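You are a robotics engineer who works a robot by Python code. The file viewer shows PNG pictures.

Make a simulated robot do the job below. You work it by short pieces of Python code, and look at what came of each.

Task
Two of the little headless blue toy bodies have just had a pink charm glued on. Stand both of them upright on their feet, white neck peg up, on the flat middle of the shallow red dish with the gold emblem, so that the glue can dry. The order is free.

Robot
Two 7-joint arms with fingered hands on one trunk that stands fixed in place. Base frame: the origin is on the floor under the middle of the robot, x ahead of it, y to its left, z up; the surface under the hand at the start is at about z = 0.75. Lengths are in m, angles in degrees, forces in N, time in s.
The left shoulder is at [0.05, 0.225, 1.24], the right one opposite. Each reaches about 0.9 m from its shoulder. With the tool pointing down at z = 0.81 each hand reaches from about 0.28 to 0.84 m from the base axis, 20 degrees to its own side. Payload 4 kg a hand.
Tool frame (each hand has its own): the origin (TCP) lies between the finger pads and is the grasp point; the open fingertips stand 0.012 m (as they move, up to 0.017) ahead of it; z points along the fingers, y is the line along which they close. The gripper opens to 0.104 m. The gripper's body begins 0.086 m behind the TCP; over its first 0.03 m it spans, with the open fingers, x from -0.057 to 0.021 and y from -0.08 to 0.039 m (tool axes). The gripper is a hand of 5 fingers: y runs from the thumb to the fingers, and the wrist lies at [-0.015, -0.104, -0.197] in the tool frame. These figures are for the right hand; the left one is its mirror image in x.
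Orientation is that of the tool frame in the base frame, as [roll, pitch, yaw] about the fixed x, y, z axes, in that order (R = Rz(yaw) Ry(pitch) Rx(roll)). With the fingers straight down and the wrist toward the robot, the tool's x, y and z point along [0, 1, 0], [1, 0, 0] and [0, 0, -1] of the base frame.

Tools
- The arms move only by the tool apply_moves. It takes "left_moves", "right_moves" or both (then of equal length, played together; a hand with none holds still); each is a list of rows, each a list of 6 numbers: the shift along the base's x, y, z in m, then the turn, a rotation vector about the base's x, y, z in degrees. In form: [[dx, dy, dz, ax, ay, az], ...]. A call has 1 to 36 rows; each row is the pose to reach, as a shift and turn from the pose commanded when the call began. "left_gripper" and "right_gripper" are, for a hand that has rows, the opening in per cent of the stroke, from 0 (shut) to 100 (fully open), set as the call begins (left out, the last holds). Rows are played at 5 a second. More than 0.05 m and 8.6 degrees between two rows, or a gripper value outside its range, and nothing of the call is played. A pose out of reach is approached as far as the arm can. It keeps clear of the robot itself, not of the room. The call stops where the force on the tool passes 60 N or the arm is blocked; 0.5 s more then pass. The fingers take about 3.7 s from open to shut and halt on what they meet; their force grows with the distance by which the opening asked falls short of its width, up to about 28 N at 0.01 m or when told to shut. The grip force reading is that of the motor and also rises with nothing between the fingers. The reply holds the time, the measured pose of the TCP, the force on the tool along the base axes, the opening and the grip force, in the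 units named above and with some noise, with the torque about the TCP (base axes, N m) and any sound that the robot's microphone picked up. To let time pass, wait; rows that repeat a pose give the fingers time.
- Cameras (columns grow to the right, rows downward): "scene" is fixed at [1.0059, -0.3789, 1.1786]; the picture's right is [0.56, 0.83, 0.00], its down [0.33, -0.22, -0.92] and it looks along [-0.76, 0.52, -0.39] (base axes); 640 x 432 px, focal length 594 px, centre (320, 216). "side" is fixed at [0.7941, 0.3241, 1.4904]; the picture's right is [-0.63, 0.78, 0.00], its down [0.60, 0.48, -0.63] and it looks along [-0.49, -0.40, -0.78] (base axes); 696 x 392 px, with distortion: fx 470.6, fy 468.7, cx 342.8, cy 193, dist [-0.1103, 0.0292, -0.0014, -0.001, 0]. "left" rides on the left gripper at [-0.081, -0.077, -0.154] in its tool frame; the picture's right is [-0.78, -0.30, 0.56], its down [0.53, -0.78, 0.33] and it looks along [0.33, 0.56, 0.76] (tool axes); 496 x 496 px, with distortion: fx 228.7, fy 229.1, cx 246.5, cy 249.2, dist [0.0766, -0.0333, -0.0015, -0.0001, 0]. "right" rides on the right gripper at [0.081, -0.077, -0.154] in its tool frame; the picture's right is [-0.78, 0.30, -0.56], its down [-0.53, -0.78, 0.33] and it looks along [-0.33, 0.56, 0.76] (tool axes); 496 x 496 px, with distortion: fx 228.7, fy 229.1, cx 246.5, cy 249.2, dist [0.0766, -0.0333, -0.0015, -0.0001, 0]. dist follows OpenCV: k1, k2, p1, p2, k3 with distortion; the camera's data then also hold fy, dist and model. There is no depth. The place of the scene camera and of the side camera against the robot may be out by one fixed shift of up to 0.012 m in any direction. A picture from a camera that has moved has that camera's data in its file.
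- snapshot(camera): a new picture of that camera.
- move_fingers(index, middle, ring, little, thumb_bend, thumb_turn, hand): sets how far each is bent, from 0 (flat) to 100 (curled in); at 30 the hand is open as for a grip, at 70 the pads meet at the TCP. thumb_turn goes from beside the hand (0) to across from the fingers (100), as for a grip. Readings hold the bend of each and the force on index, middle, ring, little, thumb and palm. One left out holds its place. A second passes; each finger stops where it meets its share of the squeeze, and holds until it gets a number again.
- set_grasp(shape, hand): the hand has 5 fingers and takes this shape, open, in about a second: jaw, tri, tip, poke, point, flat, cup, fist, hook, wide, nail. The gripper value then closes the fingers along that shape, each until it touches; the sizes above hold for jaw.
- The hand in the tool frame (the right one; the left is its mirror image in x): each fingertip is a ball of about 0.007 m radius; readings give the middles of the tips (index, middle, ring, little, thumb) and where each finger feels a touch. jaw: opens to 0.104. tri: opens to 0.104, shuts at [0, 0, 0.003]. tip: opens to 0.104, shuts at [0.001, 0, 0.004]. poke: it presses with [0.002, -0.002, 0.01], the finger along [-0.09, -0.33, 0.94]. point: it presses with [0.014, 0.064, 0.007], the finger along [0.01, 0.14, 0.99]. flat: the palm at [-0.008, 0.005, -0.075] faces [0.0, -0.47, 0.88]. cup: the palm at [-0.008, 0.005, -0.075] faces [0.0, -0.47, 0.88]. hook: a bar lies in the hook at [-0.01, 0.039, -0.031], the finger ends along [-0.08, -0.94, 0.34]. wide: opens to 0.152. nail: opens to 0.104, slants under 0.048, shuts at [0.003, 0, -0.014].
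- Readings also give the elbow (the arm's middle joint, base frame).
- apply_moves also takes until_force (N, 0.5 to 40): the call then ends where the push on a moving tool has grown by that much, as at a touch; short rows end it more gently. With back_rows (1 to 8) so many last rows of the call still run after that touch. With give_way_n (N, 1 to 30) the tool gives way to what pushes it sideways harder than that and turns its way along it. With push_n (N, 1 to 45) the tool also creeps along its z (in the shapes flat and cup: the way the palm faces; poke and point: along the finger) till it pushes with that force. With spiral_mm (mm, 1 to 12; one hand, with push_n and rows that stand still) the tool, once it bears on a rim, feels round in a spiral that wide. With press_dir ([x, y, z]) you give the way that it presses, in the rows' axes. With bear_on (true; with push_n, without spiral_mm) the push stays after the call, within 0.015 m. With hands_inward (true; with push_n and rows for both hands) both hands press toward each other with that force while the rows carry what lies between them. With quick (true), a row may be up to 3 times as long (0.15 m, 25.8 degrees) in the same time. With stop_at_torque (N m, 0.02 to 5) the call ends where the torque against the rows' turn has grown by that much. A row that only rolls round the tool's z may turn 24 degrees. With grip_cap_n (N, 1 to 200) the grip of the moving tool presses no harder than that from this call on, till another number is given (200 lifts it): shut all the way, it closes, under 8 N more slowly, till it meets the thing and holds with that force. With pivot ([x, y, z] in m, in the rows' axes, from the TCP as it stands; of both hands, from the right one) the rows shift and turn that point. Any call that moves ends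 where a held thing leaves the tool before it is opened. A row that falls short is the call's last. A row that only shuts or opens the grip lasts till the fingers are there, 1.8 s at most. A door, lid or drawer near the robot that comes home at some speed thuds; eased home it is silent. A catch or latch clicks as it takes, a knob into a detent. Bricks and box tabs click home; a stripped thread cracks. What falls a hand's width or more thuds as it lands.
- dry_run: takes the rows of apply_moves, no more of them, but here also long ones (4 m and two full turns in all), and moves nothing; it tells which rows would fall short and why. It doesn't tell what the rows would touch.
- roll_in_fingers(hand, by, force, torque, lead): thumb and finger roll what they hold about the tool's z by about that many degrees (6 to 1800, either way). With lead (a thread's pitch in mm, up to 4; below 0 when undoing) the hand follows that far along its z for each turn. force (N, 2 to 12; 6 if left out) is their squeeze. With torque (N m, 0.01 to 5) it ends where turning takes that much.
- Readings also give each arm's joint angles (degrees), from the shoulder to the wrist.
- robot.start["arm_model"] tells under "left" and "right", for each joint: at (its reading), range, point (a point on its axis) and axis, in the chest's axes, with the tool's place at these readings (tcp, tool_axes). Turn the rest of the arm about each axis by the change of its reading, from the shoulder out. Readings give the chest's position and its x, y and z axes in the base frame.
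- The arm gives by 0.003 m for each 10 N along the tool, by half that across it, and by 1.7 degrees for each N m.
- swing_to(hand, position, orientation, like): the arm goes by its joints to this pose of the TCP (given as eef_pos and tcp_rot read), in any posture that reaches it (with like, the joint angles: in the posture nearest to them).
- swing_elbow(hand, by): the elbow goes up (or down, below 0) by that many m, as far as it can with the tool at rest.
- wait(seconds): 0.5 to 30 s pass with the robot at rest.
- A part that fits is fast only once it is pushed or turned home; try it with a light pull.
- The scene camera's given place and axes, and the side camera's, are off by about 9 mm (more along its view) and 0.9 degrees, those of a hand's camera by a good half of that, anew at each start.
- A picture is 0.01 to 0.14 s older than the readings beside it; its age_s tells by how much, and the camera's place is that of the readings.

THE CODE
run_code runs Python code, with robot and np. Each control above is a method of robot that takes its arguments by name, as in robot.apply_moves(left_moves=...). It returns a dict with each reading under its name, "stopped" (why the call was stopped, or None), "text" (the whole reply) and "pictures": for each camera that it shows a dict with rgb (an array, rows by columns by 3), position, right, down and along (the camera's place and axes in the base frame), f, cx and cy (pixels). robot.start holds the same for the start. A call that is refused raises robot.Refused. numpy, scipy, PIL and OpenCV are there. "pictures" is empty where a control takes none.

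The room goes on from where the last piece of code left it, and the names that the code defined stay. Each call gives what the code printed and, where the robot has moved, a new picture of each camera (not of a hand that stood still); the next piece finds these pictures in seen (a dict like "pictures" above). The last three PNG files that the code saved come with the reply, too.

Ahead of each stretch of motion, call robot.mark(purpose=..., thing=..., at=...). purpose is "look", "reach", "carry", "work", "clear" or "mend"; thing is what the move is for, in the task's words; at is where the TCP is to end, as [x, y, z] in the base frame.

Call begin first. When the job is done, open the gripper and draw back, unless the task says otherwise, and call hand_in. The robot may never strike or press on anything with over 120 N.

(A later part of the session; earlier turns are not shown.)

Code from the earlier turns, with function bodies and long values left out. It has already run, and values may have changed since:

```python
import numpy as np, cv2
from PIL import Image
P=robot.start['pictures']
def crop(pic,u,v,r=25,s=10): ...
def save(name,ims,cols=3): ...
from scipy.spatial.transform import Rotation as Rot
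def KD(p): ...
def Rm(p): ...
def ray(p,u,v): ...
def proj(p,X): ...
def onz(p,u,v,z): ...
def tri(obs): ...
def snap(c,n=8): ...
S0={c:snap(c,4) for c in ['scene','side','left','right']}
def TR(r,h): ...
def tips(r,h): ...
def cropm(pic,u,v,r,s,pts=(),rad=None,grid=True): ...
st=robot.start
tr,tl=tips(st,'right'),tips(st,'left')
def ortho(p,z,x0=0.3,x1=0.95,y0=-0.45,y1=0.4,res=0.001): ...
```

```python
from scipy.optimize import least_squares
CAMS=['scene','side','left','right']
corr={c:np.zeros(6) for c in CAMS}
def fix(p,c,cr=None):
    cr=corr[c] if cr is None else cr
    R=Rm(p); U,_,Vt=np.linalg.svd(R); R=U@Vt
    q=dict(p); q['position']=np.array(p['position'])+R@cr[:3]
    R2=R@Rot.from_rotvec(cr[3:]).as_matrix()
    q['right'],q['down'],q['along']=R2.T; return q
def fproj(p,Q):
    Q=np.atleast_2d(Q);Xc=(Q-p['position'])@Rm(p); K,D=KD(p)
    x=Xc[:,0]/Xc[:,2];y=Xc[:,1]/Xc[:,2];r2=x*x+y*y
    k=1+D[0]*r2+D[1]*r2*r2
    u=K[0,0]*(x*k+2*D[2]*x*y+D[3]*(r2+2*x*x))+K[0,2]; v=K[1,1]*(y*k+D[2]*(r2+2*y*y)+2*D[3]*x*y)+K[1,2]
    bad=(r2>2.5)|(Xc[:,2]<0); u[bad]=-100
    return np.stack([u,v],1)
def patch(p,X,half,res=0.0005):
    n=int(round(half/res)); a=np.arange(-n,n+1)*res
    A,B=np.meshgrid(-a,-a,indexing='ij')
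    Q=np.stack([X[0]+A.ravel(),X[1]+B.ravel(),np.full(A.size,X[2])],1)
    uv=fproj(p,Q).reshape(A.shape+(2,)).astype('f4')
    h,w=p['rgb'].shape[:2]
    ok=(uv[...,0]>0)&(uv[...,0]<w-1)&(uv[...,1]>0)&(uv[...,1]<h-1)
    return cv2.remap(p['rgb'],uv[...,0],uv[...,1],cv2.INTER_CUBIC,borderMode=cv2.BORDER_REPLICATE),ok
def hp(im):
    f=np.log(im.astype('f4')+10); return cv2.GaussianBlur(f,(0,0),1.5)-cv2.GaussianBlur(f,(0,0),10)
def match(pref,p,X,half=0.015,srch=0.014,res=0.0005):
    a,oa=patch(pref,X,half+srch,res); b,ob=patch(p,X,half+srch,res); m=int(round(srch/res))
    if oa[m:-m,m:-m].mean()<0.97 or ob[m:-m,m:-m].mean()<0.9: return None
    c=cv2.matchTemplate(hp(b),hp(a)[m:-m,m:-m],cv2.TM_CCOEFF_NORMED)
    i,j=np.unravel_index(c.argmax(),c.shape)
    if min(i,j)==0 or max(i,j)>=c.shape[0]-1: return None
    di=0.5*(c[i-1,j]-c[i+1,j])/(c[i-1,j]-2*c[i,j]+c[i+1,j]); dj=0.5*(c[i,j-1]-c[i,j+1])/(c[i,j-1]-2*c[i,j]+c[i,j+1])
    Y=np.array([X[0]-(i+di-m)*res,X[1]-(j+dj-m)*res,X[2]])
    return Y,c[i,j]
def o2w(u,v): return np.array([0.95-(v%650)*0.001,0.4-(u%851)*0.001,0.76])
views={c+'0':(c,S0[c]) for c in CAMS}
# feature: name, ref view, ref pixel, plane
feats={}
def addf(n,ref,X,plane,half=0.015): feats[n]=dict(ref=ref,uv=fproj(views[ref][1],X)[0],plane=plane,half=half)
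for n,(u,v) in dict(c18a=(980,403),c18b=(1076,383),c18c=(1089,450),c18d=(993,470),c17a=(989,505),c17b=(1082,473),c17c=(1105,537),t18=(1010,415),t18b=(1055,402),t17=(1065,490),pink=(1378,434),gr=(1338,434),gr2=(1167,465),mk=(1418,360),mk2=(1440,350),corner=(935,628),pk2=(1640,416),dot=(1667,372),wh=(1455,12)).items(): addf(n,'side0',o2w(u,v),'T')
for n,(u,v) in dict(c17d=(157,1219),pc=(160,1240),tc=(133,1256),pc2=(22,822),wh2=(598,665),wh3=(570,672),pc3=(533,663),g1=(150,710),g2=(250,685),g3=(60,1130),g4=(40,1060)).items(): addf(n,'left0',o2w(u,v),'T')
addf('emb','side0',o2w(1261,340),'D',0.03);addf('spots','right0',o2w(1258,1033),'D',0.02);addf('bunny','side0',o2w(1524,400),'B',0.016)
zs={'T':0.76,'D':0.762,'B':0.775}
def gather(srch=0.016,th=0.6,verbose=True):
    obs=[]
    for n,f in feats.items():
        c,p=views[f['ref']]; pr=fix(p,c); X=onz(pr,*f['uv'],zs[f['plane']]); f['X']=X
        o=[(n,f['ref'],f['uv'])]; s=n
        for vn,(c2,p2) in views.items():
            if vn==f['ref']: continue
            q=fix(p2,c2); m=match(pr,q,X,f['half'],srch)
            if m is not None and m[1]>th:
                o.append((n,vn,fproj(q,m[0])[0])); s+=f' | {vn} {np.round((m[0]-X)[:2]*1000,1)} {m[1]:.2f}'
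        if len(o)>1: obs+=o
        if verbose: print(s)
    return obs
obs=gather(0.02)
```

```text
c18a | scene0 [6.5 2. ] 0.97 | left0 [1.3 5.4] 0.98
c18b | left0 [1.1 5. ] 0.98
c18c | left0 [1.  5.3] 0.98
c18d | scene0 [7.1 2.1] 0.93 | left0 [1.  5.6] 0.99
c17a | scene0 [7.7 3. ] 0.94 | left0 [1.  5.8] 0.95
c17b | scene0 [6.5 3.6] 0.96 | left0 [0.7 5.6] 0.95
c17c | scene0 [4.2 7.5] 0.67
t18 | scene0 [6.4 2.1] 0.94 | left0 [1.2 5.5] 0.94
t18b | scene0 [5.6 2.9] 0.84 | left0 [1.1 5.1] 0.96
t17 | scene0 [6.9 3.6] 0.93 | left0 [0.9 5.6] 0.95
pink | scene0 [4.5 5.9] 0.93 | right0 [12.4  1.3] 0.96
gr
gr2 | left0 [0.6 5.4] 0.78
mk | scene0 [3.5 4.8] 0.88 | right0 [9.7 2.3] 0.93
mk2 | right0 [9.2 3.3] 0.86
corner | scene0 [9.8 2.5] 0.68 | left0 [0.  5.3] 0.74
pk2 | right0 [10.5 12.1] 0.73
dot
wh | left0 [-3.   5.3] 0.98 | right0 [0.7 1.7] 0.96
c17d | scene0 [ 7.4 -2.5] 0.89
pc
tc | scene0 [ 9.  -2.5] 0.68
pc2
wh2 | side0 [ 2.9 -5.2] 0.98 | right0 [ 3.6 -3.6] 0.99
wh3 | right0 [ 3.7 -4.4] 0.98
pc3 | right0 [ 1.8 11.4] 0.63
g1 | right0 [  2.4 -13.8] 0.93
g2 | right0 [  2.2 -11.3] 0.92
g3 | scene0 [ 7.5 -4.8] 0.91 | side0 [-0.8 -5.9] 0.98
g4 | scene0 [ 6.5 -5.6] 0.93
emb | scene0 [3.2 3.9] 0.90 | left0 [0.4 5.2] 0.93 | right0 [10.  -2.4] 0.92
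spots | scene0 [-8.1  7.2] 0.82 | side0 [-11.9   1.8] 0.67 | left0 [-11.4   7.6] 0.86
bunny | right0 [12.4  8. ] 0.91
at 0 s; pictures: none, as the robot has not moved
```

```python
for n in ['gr','dot','pc','pc2','pc3','c17c','pk2']: feats.pop(n,None)
obs=[o for o in obs if o[0] in feats]
anch=[('scene0',tr[0],(259.5,216)),('scene0',tr[1],(241.5,224)),('scene0',tr[2],(223,224)),('scene0',tr[3],(201.5,202.5)),('scene0',tl[4],(469.5,69)),('scene0',tl[0],(537,84)),
('side0',tr[4],(222,123)),('side0',tr[0],(166.5,167.5)),('side0',tl[0],(429,284)),('side0',tl[1],(441.5,294)),
('right0',tr[4],(222,359)),('right0',tr[0],(261,230)),('right0',tr[2],(286,247)),('left0',tl[4],(274,382)),('left0',tl[0],(232,236)),('left0',tl[2],(204,253))]
extra=[]  # free 3D points: (name, view, uv)
def BA(obs,verbose=True):
    names=sorted({o[0] for o in obs}); pl=sorted(zs); en=sorted({e[0] for e in extra})
    hv=[v for v in views if views[v][0] in('left','right')]
    E0=[tri([(fix(views[v][1],views[v][0]),*uv) for m,v,uv in extra if m==n])[0] for n in en]
    x0=np.concatenate([np.concatenate([corr[c] for c in CAMS]),[zs[k] for k in pl],np.concatenate([feats[n]['X'][:2] for n in names]),np.ravel(E0),np.zeros(6*len(hv)),[0]])
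    def un(x):
        cr={c:x[6*i:6*i+6] for i,c in enumerate(CAMS)}; k=24; z=dict(zip(pl,x[k:k+len(pl)])); k+=len(pl)
        F={n:np.r_[x[k+2*i:k+2*i+2],z[feats[n]['plane']]] for i,n in enumerate(names)}; k+=2*len(names)
        F.update({n:x[k+3*i:k+3*i+3] for i,n in enumerate(en)}); k+=3*len(en)
        dv={v:x[k+6*i:k+6*i+6] for i,v in enumerate(hv)}
        return cr,z,F,dv,x[-1]
    def res(x):
        cr,z,F,dv,dz=un(x); V={v:fix(p,c,cr[c]+dv.get(v,0)) for v,(c,p) in views.items()}; r=[]
        for n,v,uv in obs: r.append((fproj(V[v],F[n])[0]-uv)/0.3)
        for n,v,uv in extra: r.append((fproj(V[v],F[n])[0]-uv)/0.5)
        for v,X,uv in anch: r.append((fproj(V[v],X+[0,0,dz])[0]-uv)/(2.0 if v[0]=='s' else 3.0))
        for c in CAMS:
            s=1 if c[0]=='s' else 0.55
            r.append(cr[c]/(s*np.array([.007,.007,.010,.01,.01,.01])))
        for v in hv: r.append(dv[v]/np.array([.0004]*3+[.001]*3))
        r.append([dz/0.002])
        return np.concatenate(r)
    so=least_squares(res,x0,loss='soft_l1',f_scale=2,x_scale=0.001)
    cr,z,F,dv,dz=un(so.x); corr.update(cr); zs.update(z)
    sd=np.sqrt(np.diag(np.linalg.inv(so.jac.T@so.jac)))
    global DV; DV=dv
    if verbose:
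        for c in CAMS: print(c,corr[c][:3]*1000,np.degrees(corr[c][3:]))
        print(zs,'sd',sd[24:24+len(pl)],'dz',dz,'rms px',np.sqrt(np.mean(so.fun[:2*len(obs)]**2))*.3)
        k=2*(len(obs)+len(extra)); print('extra',np.round(so.fun[2*len(obs):k]*.5,1)); print('anch',np.round(so.fun[k:k+2*len(anch)],1))
        Fs=un(sd)[2]
        for n in en: print(n,F[n],Fs[n])
    return F
extra=[('A','scene0',(238.4,353)),('A','side0',(241.8,214.0)),('A','right0',(146.2,329.6)),('B','scene0',(391,260.3)),('B','side0',(391.3,268.5)),('B','left0',(444.2,338.9))]
F=BA(obs); obs=gather(0.005,0.7,False); F=BA(obs); print(F['emb'])
```

```text
scene [ 2.8107  4.748  -6.9529] [-0.0071 -0.3021 -0.0237]
side [-2.0258  3.8295  1.2437] [-0.3931  0.1334  0.2357]
left [ 0.6933 -1.0736  8.6141] [ 0.1875  0.3706 -0.128 ]
right [ -2.4127   1.6792 -10.1294] [-0.2897  0.049  -0.0592]
{'T': np.float64(0.7532444773155494), 'D': np.float64(0.7560748093723959), 'B': np.float64(0.7717454401155112)} sd [0.0026 0.0021 0.0021] dz 0.0009201874797283258 rms px 0.10485045980564879
extra [-0.   0.1  0.2 -0.2  0.  -0.1  0.1 -0.2  0.2  0.6  0.4 -0.1]
anch [-0.4  0.5 -0.5 -0.4 -0.6 -0.4  0.3  0.9 -0.   0.1  0.  -0.1  0.2 -0.3
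  0.1 -0.1  0.2 -0.4  0.3 -0.5 -0.2 -1.3 -1.1  0.5 -0.5  0.6 -0.9 -1.2
 -0.   0.3 -0.5  0. ]
A [ 0.5066 -0.1504  0.7743] [0.0011 0.001  0.0022]
B [0.4288 0.1379 0.7737] [0.0011 0.001  0.0023]
scene [ 2.2323  4.3711 -5.9991] [-0.0483 -0.254  -0.0448]
side [-2.7377  4.3295  0.8884] [-0.3517  0.1937  0.2128]
left [ 0.5734 -1.3049  8.2942] [ 0.1292  0.3653 -0.116 ]
right [-2.3249  1.7608 -9.918 ] [-0.2826  0.0069 -0.0765]
{'T': np.float64(0.752991359550512), 'D': np.float64(0.7560179608162696), 'B': np.float64(0.7719090855334064)} sd [0.0022 0.0021 0.0022] dz 0.00086687223901746 rms px 0.10052686212123955
extra [-0.1  0.1  0.2 -0.1 -0.  -0.2 -0.1 -0.2  0.2  0.7  0.3 -0.1]
anch [-0.4  0.5 -0.5 -0.3 -0.6 -0.4  0.3  1.   0.   0.   0.2 -0.2  0.2 -0.3
  0.1 -0.1  0.2 -0.4  0.3 -0.6 -0.2 -1.3 -1.1  0.5 -0.5  0.6 -0.8 -1.2
  0.1  0.3 -0.4  0. ]
A [ 0.5066 -0.1502  0.7744] [0.0011 0.001  0.0022]
B [0.4285 0.138  0.7734] [0.0011 0.001  0.0023]
[ 0.6159 -0.0061  0.756 ]
at 0 s; pictures: none, as the robot has not moved
```

```python
def topv(p,X,half=0.02,n=500):
    im=patch(p,X,half,2*half/n)[0][:n,:n].copy()
    for k in range(-int(half*1000)//5*5,int(half*1000)+1,5):
        x=int(n/2-k/1000/half*n/2); cv2.line(im,(x,0),(x,8),(255,255,0),1); cv2.line(im,(0,x),(8,x),(255,255,0),1)
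        cv2.putText(im,str(k),(x-8,20),0,0.4,(255,255,0),1); cv2.putText(im,str(k),(10,x+4),0,0.4,(255,255,0),1)
    cv2.drawMarker(im,(n//2,n//2),(0,255,0),cv2.MARKER_CROSS,8,1); return im
def sidev(p,X,half=0.02,n=500):
    d=X-p['position']; d[2]=0; d/=np.linalg.norm(d); rt=np.array([d[1],-d[0],0])
    a=np.linspace(-half,half,n); A,B=np.meshgrid(-a,a,indexing='ij')
    Q=X+A.reshape(-1,1)*[0,0,1]+B.reshape(-1,1)*rt; uv=fproj(p,Q).reshape(n,n,2).astype('f4')
    im=cv2.remap(p['rgb'],uv[...,0],uv[...,1],cv2.INTER_CUBIC)
    for k in range(-int(half*1000)//5*5,int(half*1000)+1,5):
        x=int(n/2-k/1000/half*n/2); cv2.line(im,(x,0),(x,8),(255,255,0),1); cv2.line(im,(0,x),(8,x),(255,255,0),1)
        cv2.putText(im,str(k),(x-8,20),0,0.4,(255,255,0),1); cv2.putText(im,str(k),(10,x+4),0,0.4,(255,255,0),1)
    cv2.drawMarker(im,(n//2,n//2),(0,255,0),cv2.MARKER_CROSS,8,1); return im
A=F['A'].copy();B=F['B'].copy()
V={c:fix(S0[c],c) for c in CAMS}
dn=np.array([0,0,0.01])
save('a.png',[topv(V['right'],A-dn*.7),sidev(V['scene'],A-dn),topv(V['side'],A-dn*.7),topv(V['left'],B-dn*.7),sidev(V['scene'],B-dn),topv(V['side'],B-dn*.7)])
save('b.png',[topv(V[c],np.array([0.63,0,0.756]),0.15,700) for c in CAMS],2)
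```

```text
at 0 s; pictures: a.png, b.png
```

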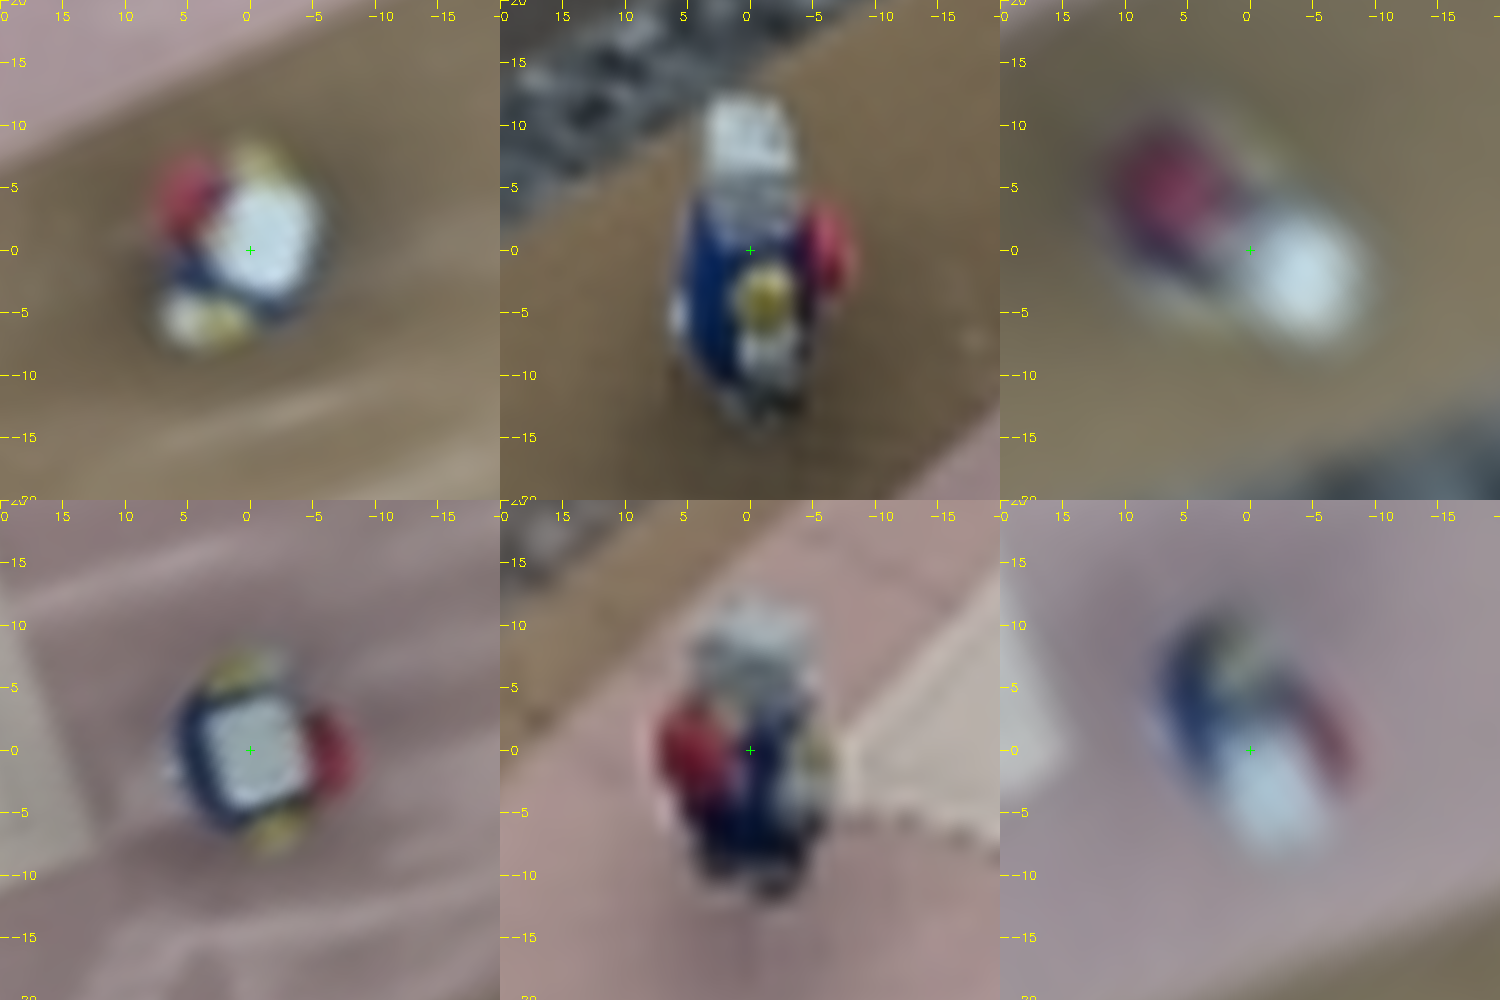

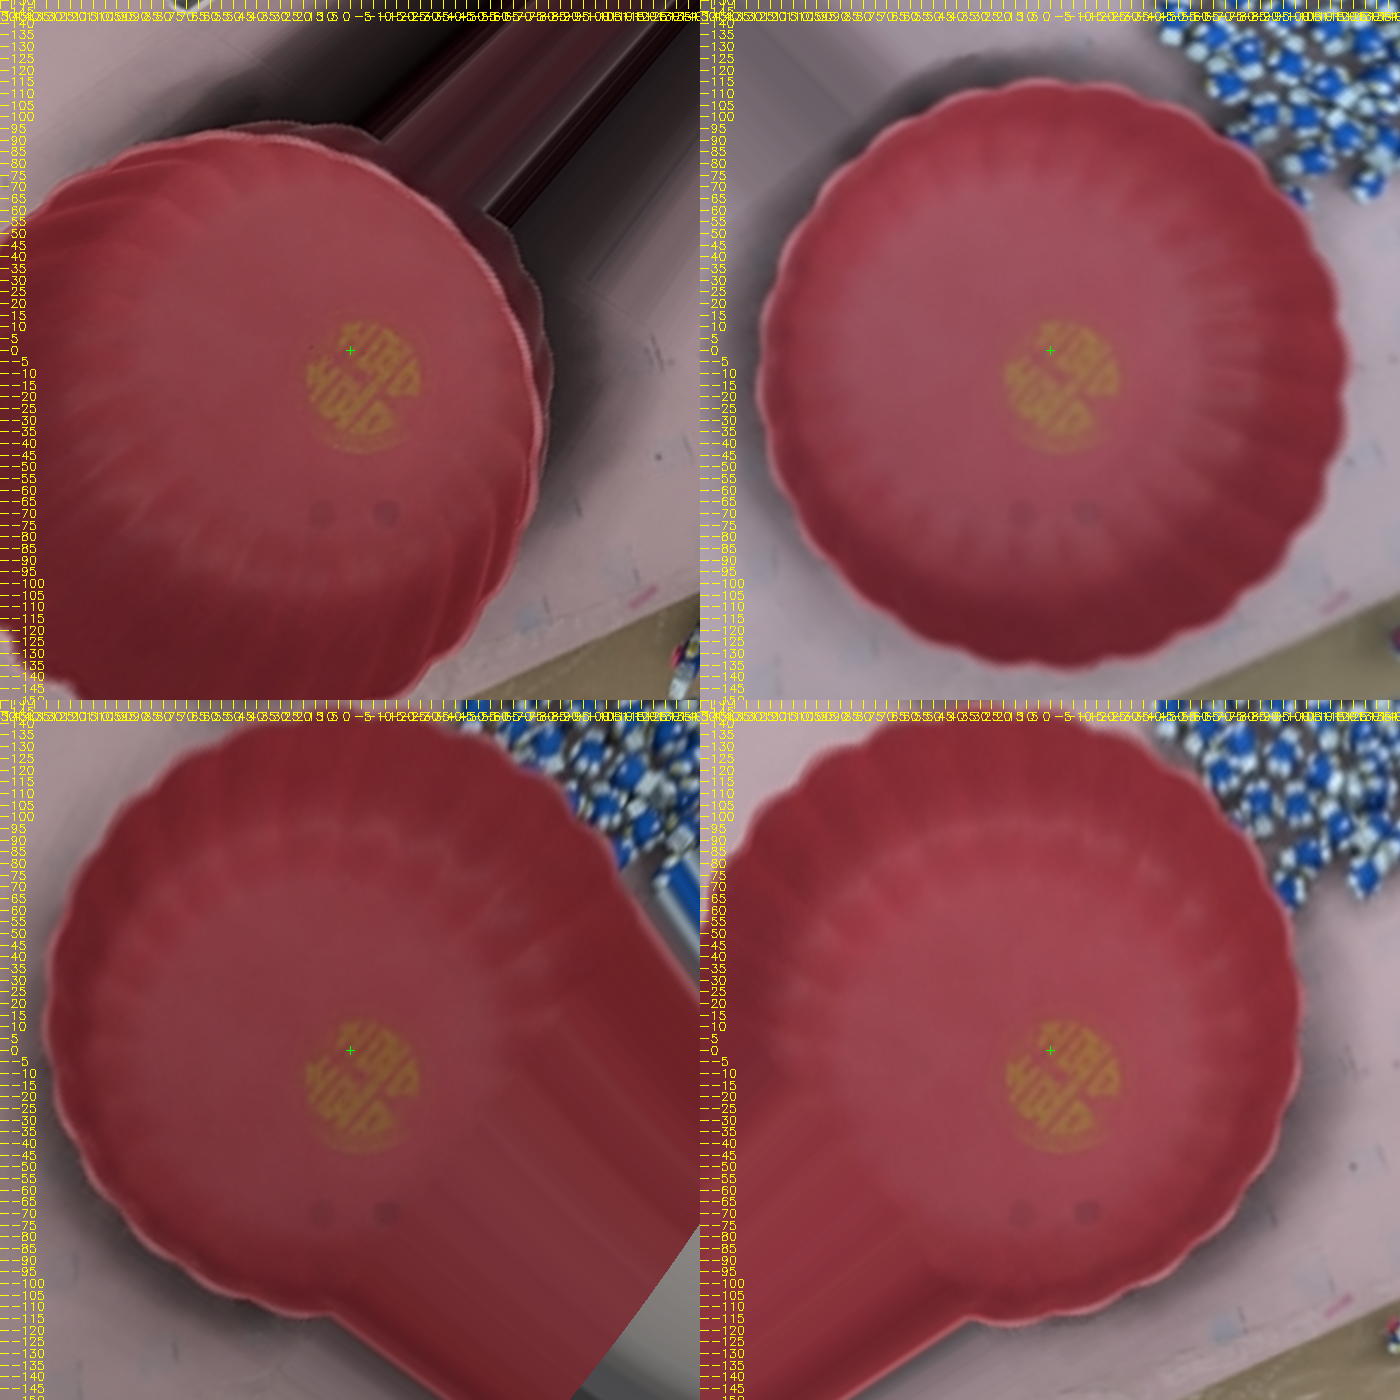

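```python
r=robot.snapshot(camera='right'); print(r.keys()); print(r['text'][:600])
ps=np.array([robot.snapshot(camera='right')['pictures']['right']['position'] for i in range(6)]); print(ps.mean(0),ps.std(0))
cmd={'right':[np.array([0.5408,-0.1726,0.9801]),90.0],'left':[np.array([0.4966,0.255,1.0411]),90.0]}
def rowto(h,p,yaw): return list(np.array(p)-cmd[h][0])+[0,0,yaw-cmd[h][1]]
print(robot.dry_run(right_moves=[rowto('right',[.5066,-.15,.82],74),rowto('right',[.5066,-.15,.772],74),rowto('right',[.5066,-.15,.83],74),rowto('right',[.63,-.01,.83],90),rowto('right',[.63,-.01,.775],90),rowto('right',[.63,-.01,.83],90),rowto('right',[.4285,.138,.83],105),rowto('right',[.4285,.138,.772],105),rowto('right',[.4285,.138,.83],105),rowto('right',[.62,.04,.83],105),rowto('right',[.62,.04,.775],105)])['text'])
print(robot.dry_run(left_moves=[rowto('left',[.4285,.138,.83],105),rowto('left',[.4285,.138,.772],105),rowto('left',[.4285,.138,.83],105),rowto('left',[.62,.04,.83],90),rowto('left',[.62,.04,.775],90)])['text'])
```

```text
dict_keys(['stopped', 'text', 'taken', 'pictures'])
taken
[ 0.4633 -0.0927  1.1349] [0. 0. 0.]
every row is in reach
right fingertips at the last pose, as now bent (base frame): [[0.674, 0.061, 0.772], [0.68, 0.045, 0.771], [0.684, 0.028, 0.775], [0.686, 0.013, 0.794], [0.563, 0.025, 0.773]]
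every row is in reach
left fingertips at the last pose, as now bent (base frame): [[0.678, 0.034, 0.772], [0.679, 0.051, 0.771], [0.68, 0.068, 0.775], [0.677, 0.083, 0.794], [0.561, 0.04, 0.773]]
at 0 s; pictures: scene, side
```

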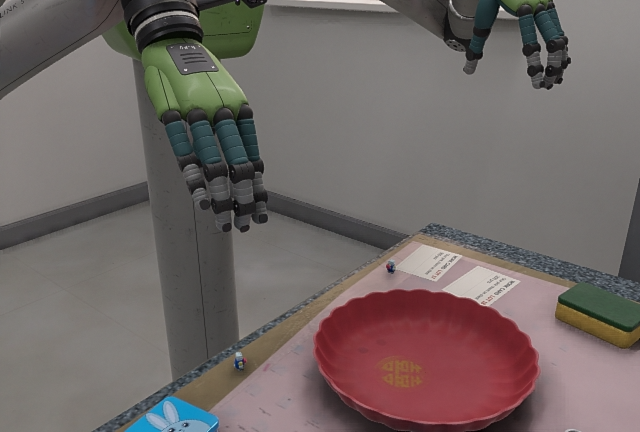

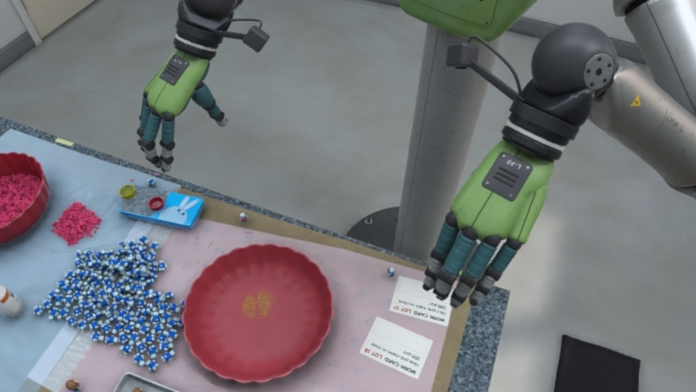

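```python
from scipy.interpolate import PchipInterpolator
log=[]
def path(h,wps,yaw,n):
    P=np.vstack([cmd[h][0]]+[np.array(w,float) for w in wps]); d=np.r_[0,np.cumsum(np.linalg.norm(np.diff(P,axis=0),axis=1)+1e-6)]; d/=d[-1]
    t=np.arange(1,n+1)/n; s=t*t*(3-2*t); Q=PchipInterpolator(d,P)(s)
    return [[float(v) for v in rowto(h,q,cmd[h][1]+(yaw-cmd[h][1])*k)] for q,k in zip(Q,s)]
def show(r,h):
    print('stopped',r['stopped'],'clock',r['clock'])
    for l in r['text'].split('\n'):
        if not l.startswith(('left' if h=='right' else 'right','chest','clock')): print(l)
def go(h,wps,yaw=None,n=10,grip=None,**kw):
    yaw=cmd[h][1] if yaw is None else yaw
    a={h+'_moves':path(h,wps,yaw,n)}
    if grip is not None: a[h+'_gripper']=grip
    r=robot.apply_moves(**a,**kw); cmd[h]=[np.array(wps[-1],float),yaw]
    if r['stopped']: cmd[h][0]=np.array(r[h+'_eef_pos'])
    log.append(r); show(r,h); return r
robot.mark(purpose='reach',thing='blue toy body with pink charm',at=[0.5066,-0.150,0.773])
r=robot.set_grasp(shape='tip',hand='right'); show(r,'right')
r1=go('right',[[0.5066,-0.1505,0.82]],74,12,32)
S1={c:snap(c,4) for c in ['scene','side','right']}
```

```text
stopped None clock 0.9
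right_eef_pos: [0.5417, -0.172, 0.9795]
right_tcp_rot: [-180.0, 0.0, 90.0]
right_wrist_force: [0.0, 0.3, 0.8]
right_wrist_torque: [0.02, -0.03, 0.01]
right_grip_width: 0.1028
right_gripper_force: 0.1
right_shape: tip
right_bend: [31.0, 90.0, 93.0, 92.0, 30.0, 97.0]
right_finger forces: [0.0, 0.1, 0.0, 0.1, 0.0, 0.1]
right_fingertips: [[0.0014, 0.0576, 0.0032], [-0.0091, -0.0027, -0.0431], [-0.0252, -0.0072, -0.051], [-0.0377, -0.0081, -0.0558], [0.0005, -0.0588, 0.0021]]
right_joint angles: [40.7, 35.6, -39.1, 116.3, 29.6, -94.4, 46.1]
right_elbow: [0.2515, -0.4192, 1.0275]
stopped None clock 3.7
right_eef_pos: [0.5066, -0.1522, 0.8207]
right_tcp_rot: [180.0, 0.0, 74.0]
right_wrist_force: [0.1, -0.1, 0.7]
right_wrist_torque: [-0.02, -0.01, 0.0]
right_grip_width: 0.0308
right_gripper_force: 0.0
right_shape: tip
right_bend: [56.0, 93.0, 95.0, 96.0, 58.0, 100.0]
right_finger forces: [0.1, 0.0, 0.0, 0.0, 0.1, 0.0]
right_fingertips: [[0.0002, 0.0244, 0.0044], [-0.009, -0.0037, -0.0465], [-0.0247, -0.0073, -0.0551], [-0.0372, -0.0078, -0.0619], [-0.0002, -0.0239, 0.003]]
right_joint angles: [24.9, 30.0, -48.0, 109.4, 5.1, -87.0, 65.5]
right_elbow: [0.1933, -0.3889, 0.9637]
right joints allow a turn about the tool's z of: [60.0, -240.0]
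at 4 s; pictures: scene, right, side
```

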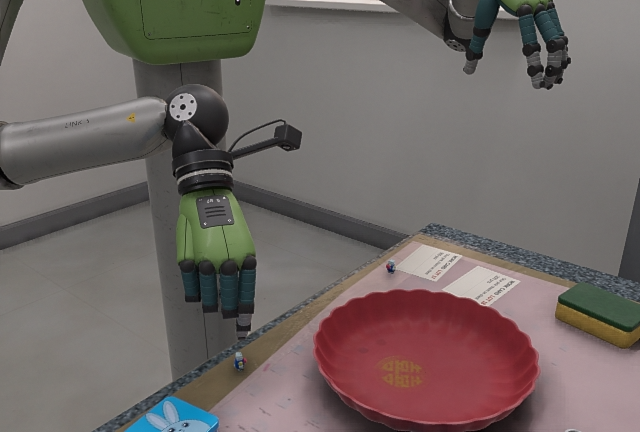

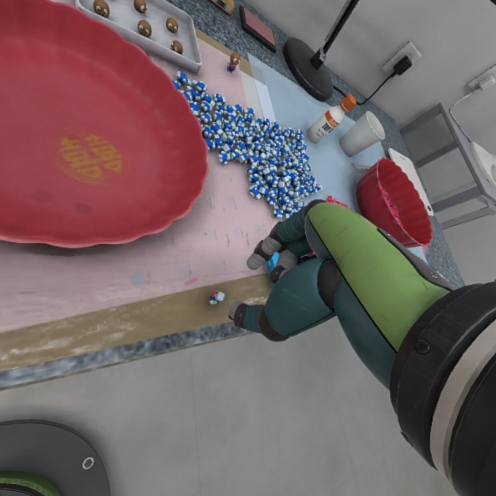

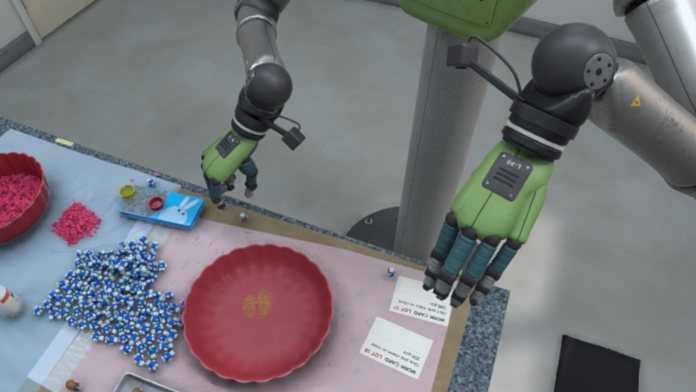

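```python
views['right1']=('right',S1['right'])
addf('g5','right1',np.array([0.48,-0.13,0.753]),'T',0.008)
addf('gq','right1',onz(fix(S1['right'],'right'),139,279,0.753),'T',0.015)
addf('gq2','right1',onz(fix(S1['right'],'right'),184,267,0.753),'T',0.015)
feats.pop('g5')
obs=gather(0.005,0.7,False); F=BA(obs)
V={c:fix(S1[c],c) for c in S1}; t1=tips(r1,'right')[[0,4]]
A=F['A'].copy()
pts=list(t1)
save('a.png',[cropm(V['scene'],242,340,35,8,pts,.007),cropm(V['side'],236,205,28,10,pts,.007),cropm(V['right'],238,288,40,7,pts,.007),topv(V['right'],A,0.02,560),sidev(V['right'],A-dn,0.02,560),cropm(V['right'],217,297,14,20,[A])])
```

```text
scene [ 2.4958  4.6695 -8.3901] [-0.0944 -0.2719 -0.0527]
side [-2.6465  3.8371 -0.9248] [-0.4276  0.1821  0.2267]
left [ 0.3018 -0.8955  8.2846] [ 0.1639  0.3427 -0.1198]
right [ -0.8269   1.4457 -10.3676] [-0.3228 -0.0433 -0.1528]
{'T': np.float64(0.7515738362891301), 'D': np.float64(0.754727863671076), 'B': np.float64(0.7707127242918703)} sd [0.0021 0.002  0.002 ] dz 0.0005235336477922288 rms px 0.11054299942757724
extra [-0.1  0.1  0.2 -0.2 -0.1 -0.2 -0.1 -0.2  0.2  0.7  0.3 -0.1]
anch [-0.3  0.2 -0.3 -0.6 -0.4 -0.7  0.6  0.8 -0.2  0.  -0.2 -0.2  0.3 -0.3
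  0.4 -0.1  0.1 -0.6  0.1 -0.8 -0.7 -1.3 -1.4  0.6 -0.9  0.7 -0.6 -1.4
  0.3  0.3 -0.2 -0. ]
A [ 0.5069 -0.1509  0.7731] [0.0011 0.001  0.0021]
B [0.4286 0.1384 0.7721] [0.0011 0.001  0.0022]
at 4 s; pictures: a.png
```

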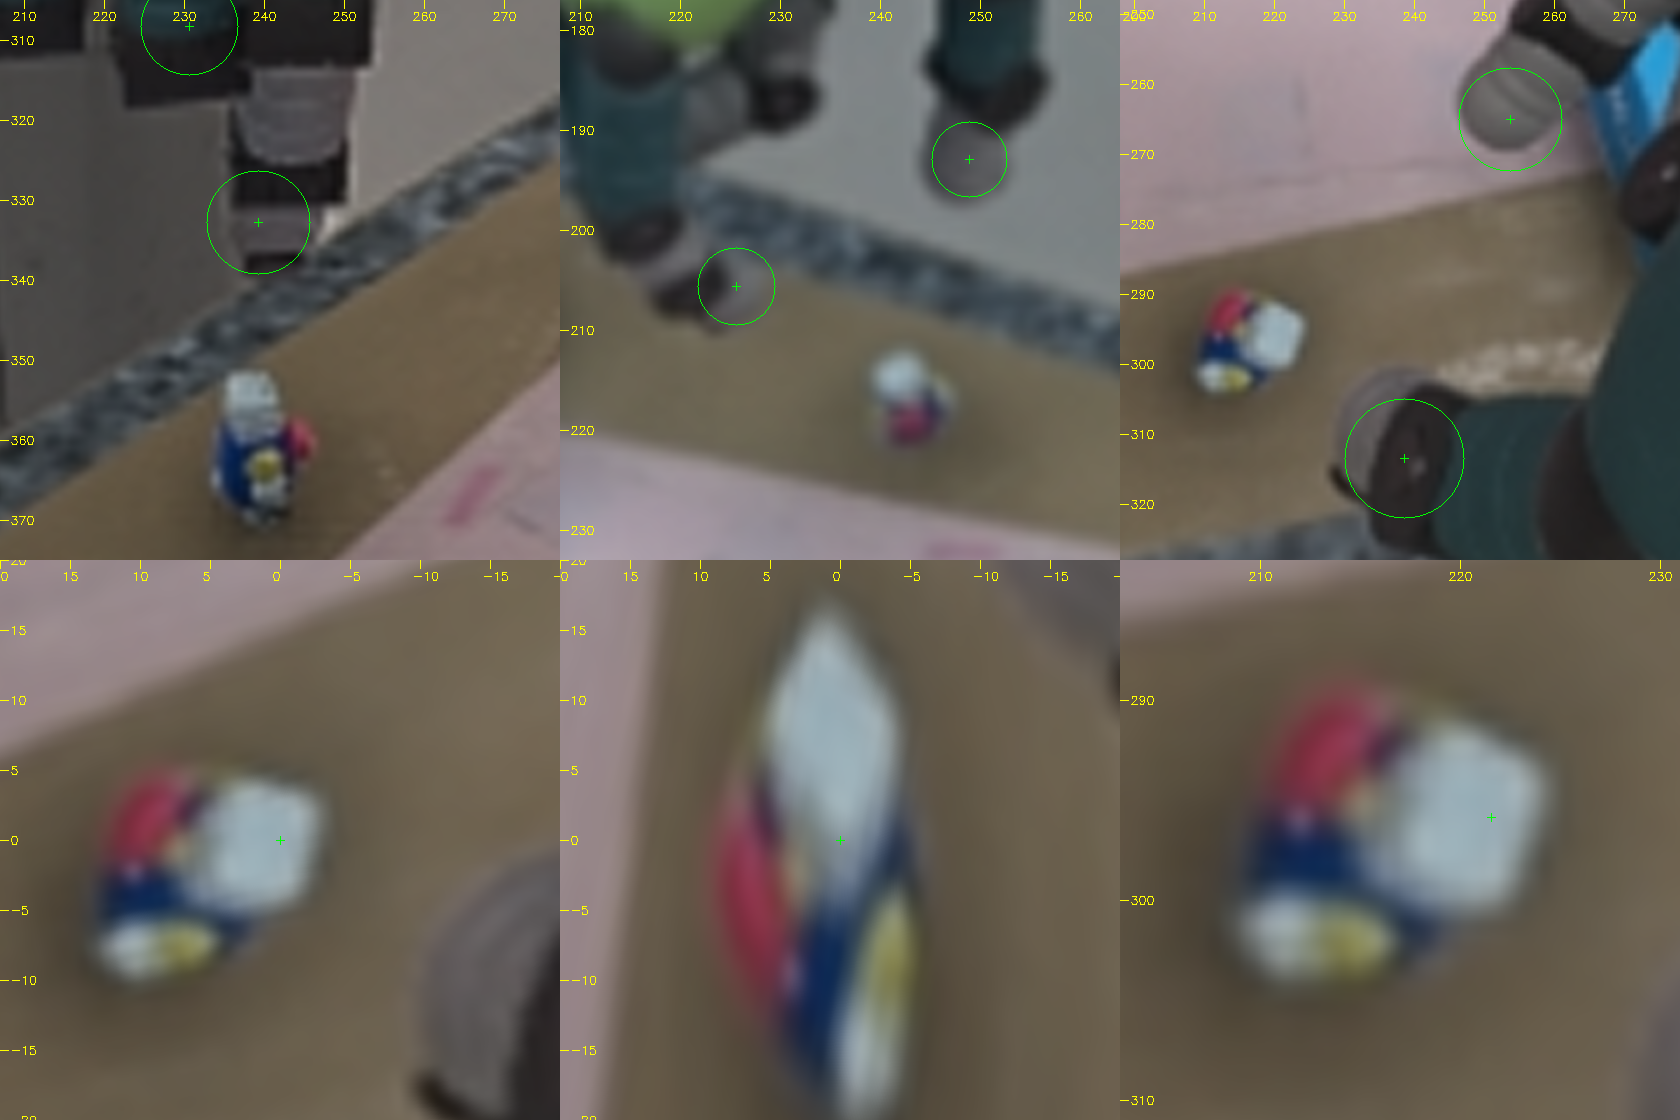

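```python
def bright(im,g=1.6): return np.clip(255*(im/255.)**(1/g),0,255).astype(np.uint8)
anch+=[('scene0',t1[0],(241,331.5)),('side0',t1[0],(223.8,206)),('side0',t1[1],(248.8,193.3)),('right1',t1[0],(253.5,262.3)),('right1',t1[1],(237.5,309.5))]
extra+=[('A','right1',(220.8,296))]
F=BA(obs); V={c:fix(S1[c],c,corr[c]+DV.get(c+'1',0)) for c in S1}
print(t1)
print(tri([(V['scene'],241,331.5),(V['side'],223.8,206),(V['right'],253.5,262.3)]))
print(tri([(V['side'],248.8,193.3),(V['right'],237.5,309.5)]))
save('a.png',[bright(cropm(V['scene'],242,325,20,14,t1)),bright(cropm(V['side'],236,200,20,14,t1)),bright(cropm(V['right'],255,262,20,14,t1)),bright(cropm(V['right'],240,312,20,14,t1))],2)
```

```text
scene [ 2.1528  4.7431 -8.7324] [-0.0873 -0.2706 -0.0182]
side [-2.8692  3.9645 -1.0578] [-0.4032  0.2235  0.2444]
left [ 0.3301 -0.5675  8.0995] [ 0.1645  0.3625 -0.0921]
right [ -0.7853   2.0102 -10.5797] [-0.349  -0.0545 -0.1397]
{'T': np.float64(0.7511988274521882), 'D': np.float64(0.7543458803486705), 'B': np.float64(0.7703411408796922)} sd [0.002 0.002 0.002] dz 0.0005868860892921572 rms px 0.10819214064642488
extra [-0.1  0.1  0.2 -0.2 -0.2 -0.2 -0.1 -0.2  0.2  0.6  0.3 -0.1  0.1 -0.1]
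anch [-0.   0.2 -0.1 -0.6 -0.2 -0.7  0.8  0.7 -0.1 -0.  -0.1 -0.2  0.2 -0.2
  0.3 -0.1 -0.  -0.6  0.  -0.8 -0.6 -1.6 -1.4  0.4 -0.8  0.5 -0.6 -1.6
  0.2  0.2 -0.2 -0.1 -0.7  0.4  0.8 -0.2 -0.  -0.2  0.   0.6  0.3  1. ]
A [ 0.5061 -0.151   0.7726] [0.0009 0.0008 0.002 ]
B [0.4281 0.1384 0.7718] [0.001  0.0009 0.0022]
[[ 0.5301 -0.1587  0.8163]
 [ 0.4836 -0.1458  0.8177]]
(array([ 0.5322, -0.1584,  0.8182]), [np.float64(0.0006692050788759958), np.float64(0.0012967462460855173), np.float64(0.0011375861733480658)])
(array([ 0.4852, -0.1435,  0.8205]), [np.float64(2.779636620387072e-05), np.float64(2.7796366203886987e-05)])
at 4 s; pictures: a.png
```

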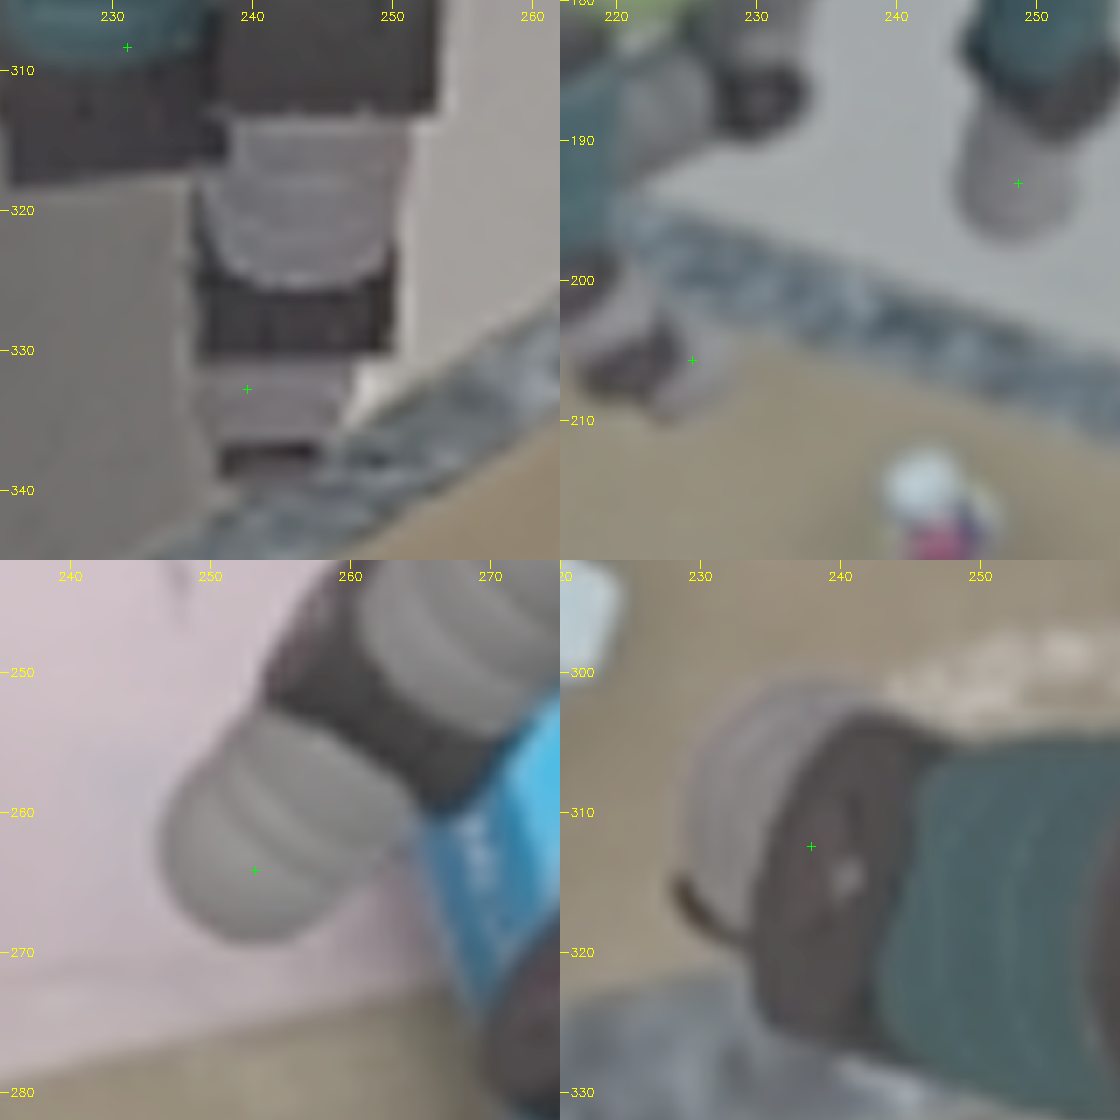

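```python
robot.mark(purpose='reach',thing='blue toy body with pink charm',at=[0.505,-0.150,0.7655])
r2=go('right',[[0.5049,-0.1497,0.7655]],74,8,28)
S2={c:snap(c,4) for c in ['scene','side','right']}
views['right2']=('right',S2['right'])
obs=gather(0.005,0.7,False); F=BA(obs)
V={c:fix(S2[c],c,corr[c]+DV.get(c+'2',0)) for c in S2}; t2=tips(r2,'right')[[0,4]]; print(t2)
A=F['A'].copy()
save('a.png',[bright(cropm(V['scene'],240,358,25,12,t2,.007),1.3),bright(cropm(V['side'],243,215,25,12,t2,.007),1.3),bright(cropm(V['right'],245,284,37.5,8,list(t2)+[t2.mean(0)]),1.3) if False else bright(cropm(V['right'],245,284,30,10,list(t2)+[t2.mean(0)]),1.3)])
```

```text
stopped None clock 5.6
right_eef_pos: [0.5058, -0.1488, 0.7657]
right_tcp_rot: [180.0, 0.0, 74.0]
right_wrist_force: [0.1, 0.4, -0.1]
right_wrist_torque: [0.01, 0.02, 0.03]
right_grip_width: 0.029
right_gripper_force: 0.0
right_shape: tip
right_bend: [57.0, 93.0, 95.0, 96.0, 59.0, 100.0]
right_finger forces: [0.0, 0.0, 0.1, 0.0, 0.0, 0.0]
right_fingertips: [[0.0003, 0.0221, 0.0038], [-0.009, -0.0037, -0.0465], [-0.0247, -0.0073, -0.0551], [-0.0372, -0.0078, -0.0619], [-0.0008, -0.0235, 0.0028]]
right_joint angles: [21.6, 28.6, -49.6, 102.8, 1.0, -79.6, 67.3]
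right_elbow: [0.1756, -0.3769, 0.9506]
right joints allow a turn about the tool's z of: [80.0, -230.0]
scene [ 2.2904  4.8591 -9.6036] [-0.092  -0.2877 -0.0163]
side [-2.7994  3.1574 -1.3696] [-0.4693  0.2183  0.248 ]
left [ 0.2444 -0.4157  8.0521] [ 0.1771  0.3615 -0.096 ]
right [ -0.8494   1.9931 -10.9668] [-0.3961 -0.0209 -0.1345]
{'T': np.float64(0.750852934370395), 'D': np.float64(0.7540035066249199), 'B': np.float64(0.7699526891795465)} sd [0.002  0.0019 0.0019] dz 0.0005237456234728928 rms px 0.11380723345005841
extra [-0.1  0.1  0.2 -0.2 -0.2 -0.2 -0.1 -0.2  0.2  0.6  0.3 -0.1  0.1 -0.1]
anch [ 0.   0.2  0.  -0.7 -0.1 -0.7  1.   0.7 -0.1  0.  -0.2 -0.2  0.2 -0.2
  0.4 -0.1 -0.1 -0.5 -0.  -0.7 -0.7 -1.7 -1.4  0.4 -0.9  0.5 -0.6 -1.7
  0.3  0.1 -0.2 -0.2 -0.6  0.3  0.8 -0.2 -0.  -0.2 -0.   0.5  0.2  0.9]
A [ 0.5061 -0.1513  0.7722] [0.0009 0.0008 0.002 ]
B [0.428  0.1385 0.7714] [0.001  0.0009 0.0021]
[[ 0.5271 -0.1546  0.7619]
 [ 0.483  -0.1431  0.7629]]
at 6 s; pictures: scene, right, side, a.png
```

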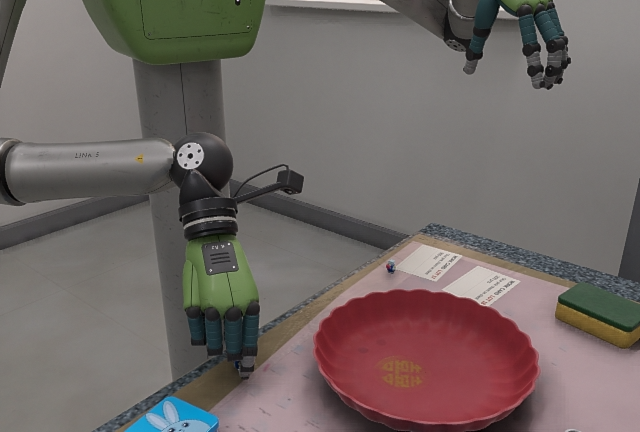

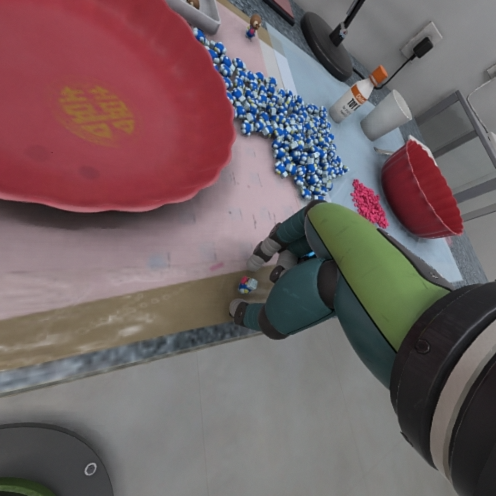

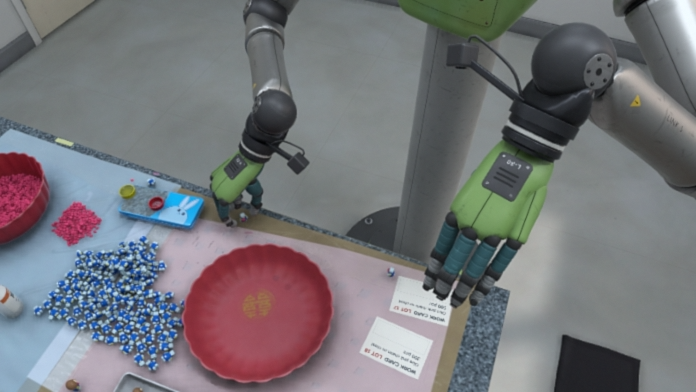

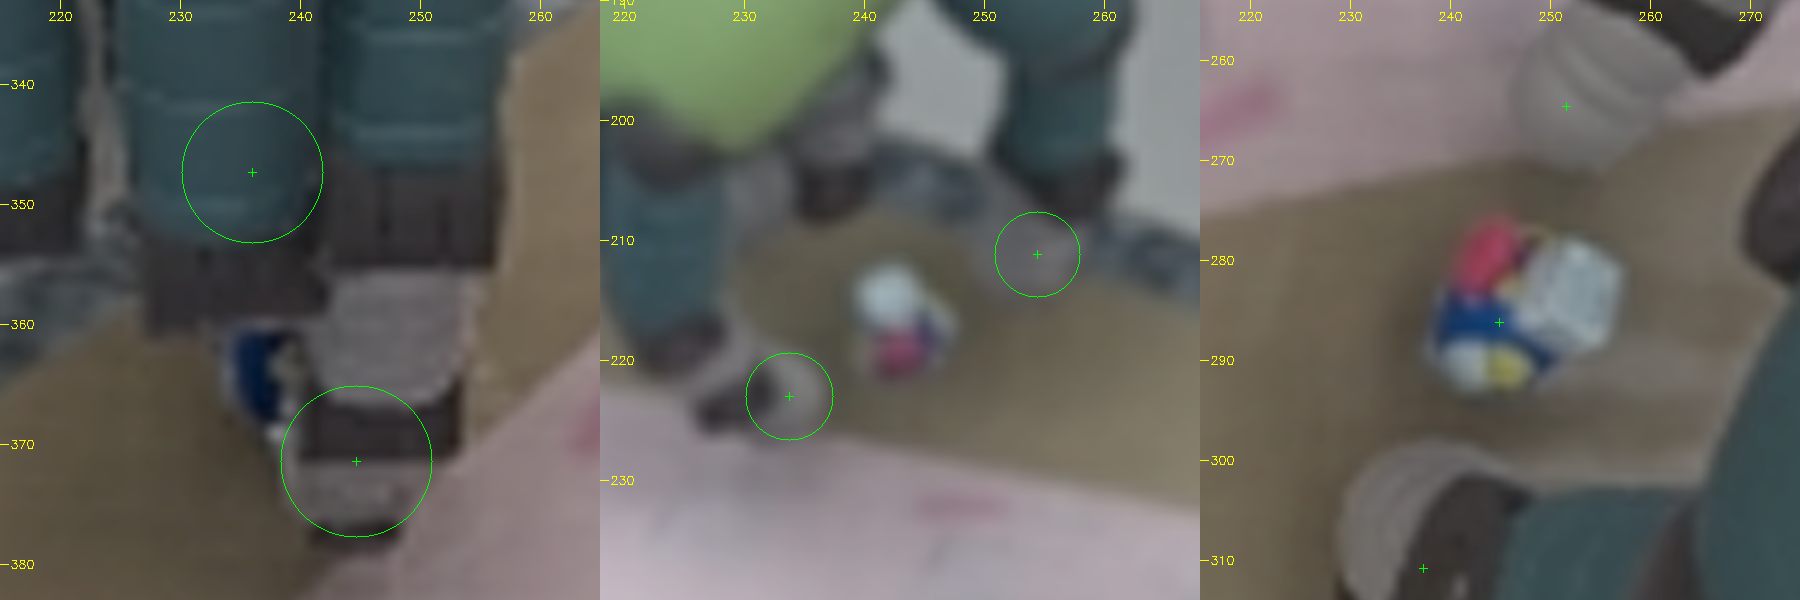

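```python
I,e1=tri([(V['scene'],245.2,371.3),(V['side'],232.8,223),(V['right'],252.6,264.3)]); T,e2=tri([(V['side'],253.5,210.8),(V['right'],237.8,307)])
Y,e3=tri([(fix(S1['scene'],'scene'),240,363),(V['right'],245.5,290.7),(fix(S1['right'],'right',corr['right']+DV['right1']),214.5,302)])
print(I,e1,T,e2,Y,e3)
p,R=TR(r2,'right'); print('tool: I',(I-p)@R,'T',(T-p)@R,'Y',(Y-p)@R,'A',(A-p)@R)
print(DV, fproj(V['right'],A))
for uv,z in [((245.5,290.7),0.7635),((242,290.5),0.759),((243.5,279.5),0.764),((253.5,283.3),A[2])]: print((onz(V['right'],*uv,z)-p)@R)
```

```text
[ 0.5281 -0.1551  0.7628] [np.float64(0.0005826244757692353), np.float64(0.00061111101372544), np.float64(0.00066425378357139)] [ 0.4853 -0.1417  0.7669] [np.float64(0.000783783536900207), np.float64(0.000783783536900168)] [ 0.5032 -0.1512  0.7576] [np.float64(0.0025157549704619957), np.float64(0.0014566051827383073), np.float64(0.0011749729005541506)]
tool: I [0.0001 0.0232 0.0029] T [ 0.0012 -0.0217 -0.0012] Y [-0.0031 -0.0019  0.0081] A [-0.0023  0.001  -0.0065]
{'left0': array([ 0.    , -0.    ,  0.    ,  0.0001,  0.0002, -0.0001]), 'right0': array([-0.0004, -0.0002,  0.0003, -0.0002, -0.0001,  0.001 ]), 'right1': array([ 0.0005,  0.0001,  0.    ,  0.0005,  0.0002, -0.0015]), 'right2': array([-0.    ,  0.0001, -0.0003, -0.0006, -0.0001,  0.0002])} [[253.7952 283.304 ]]
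[-0.0016 -0.0047  0.0022]
[-0.0006 -0.004   0.0067]
[0.0041 0.0033 0.0017]
[-0.002   0.0008 -0.0065]
at 6 s; pictures: none, as the robot has not moved
```

```python
r3=go('right',[cmd['right'][0]+[-0.0003,-0.0019,-0.0005]],74,3,22,grip_cap_n=3)
def look(r,h='right',k='x'):
    S={c:snap(c,4) for c in ['scene','side',h]}
    V={c:fix(S[c],c) for c in S}; t=tips(r,h)[[0,4]]; m=t.mean(0); print('tips',t,'mid',m)
    save('a.png',[bright(cropm(V[c],*np.round(fproj(V[c],m)[0]),25,12,list(t)+[m]),1.3) for c in V])
    return S,V
S3,V=look(r3)
```

```text
stopped None clock 6.9
right_eef_pos: [0.5053, -0.1517, 0.7649]
right_tcp_rot: [179.9, 0.0, 74.0]
right_wrist_force: [0.3, 0.3, -0.3]
right_wrist_torque: [0.0, 0.01, -0.02]
right_grip_width: 0.0223
right_gripper_force: 0.1
right_shape: tip
right_bend: [61.0, 93.0, 95.0, 96.0, 62.0, 100.0]
right_finger forces: [0.0, 0.1, 0.0, 0.1, 0.0, 0.0]
right_fingertips: [[-0.0002, 0.0185, 0.0043], [-0.008, -0.004, -0.0477], [-0.0244, -0.0069, -0.0546], [-0.0362, -0.0073, -0.0627], [0.0003, -0.0188, 0.0027]]
right_joint angles: [21.4, 28.8, -49.5, 102.8, 1.0, -79.3, 67.3]
right_elbow: [0.1797, -0.3782, 0.9514]
right joints allow a turn about the tool's z of: [80.0, -230.0]
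tips [[ 0.523  -0.157   0.7606]
 [ 0.4873 -0.1462  0.7622]] mid [ 0.5052 -0.1516  0.7614]
at 7 s; pictures: scene, right, side, a.png
```

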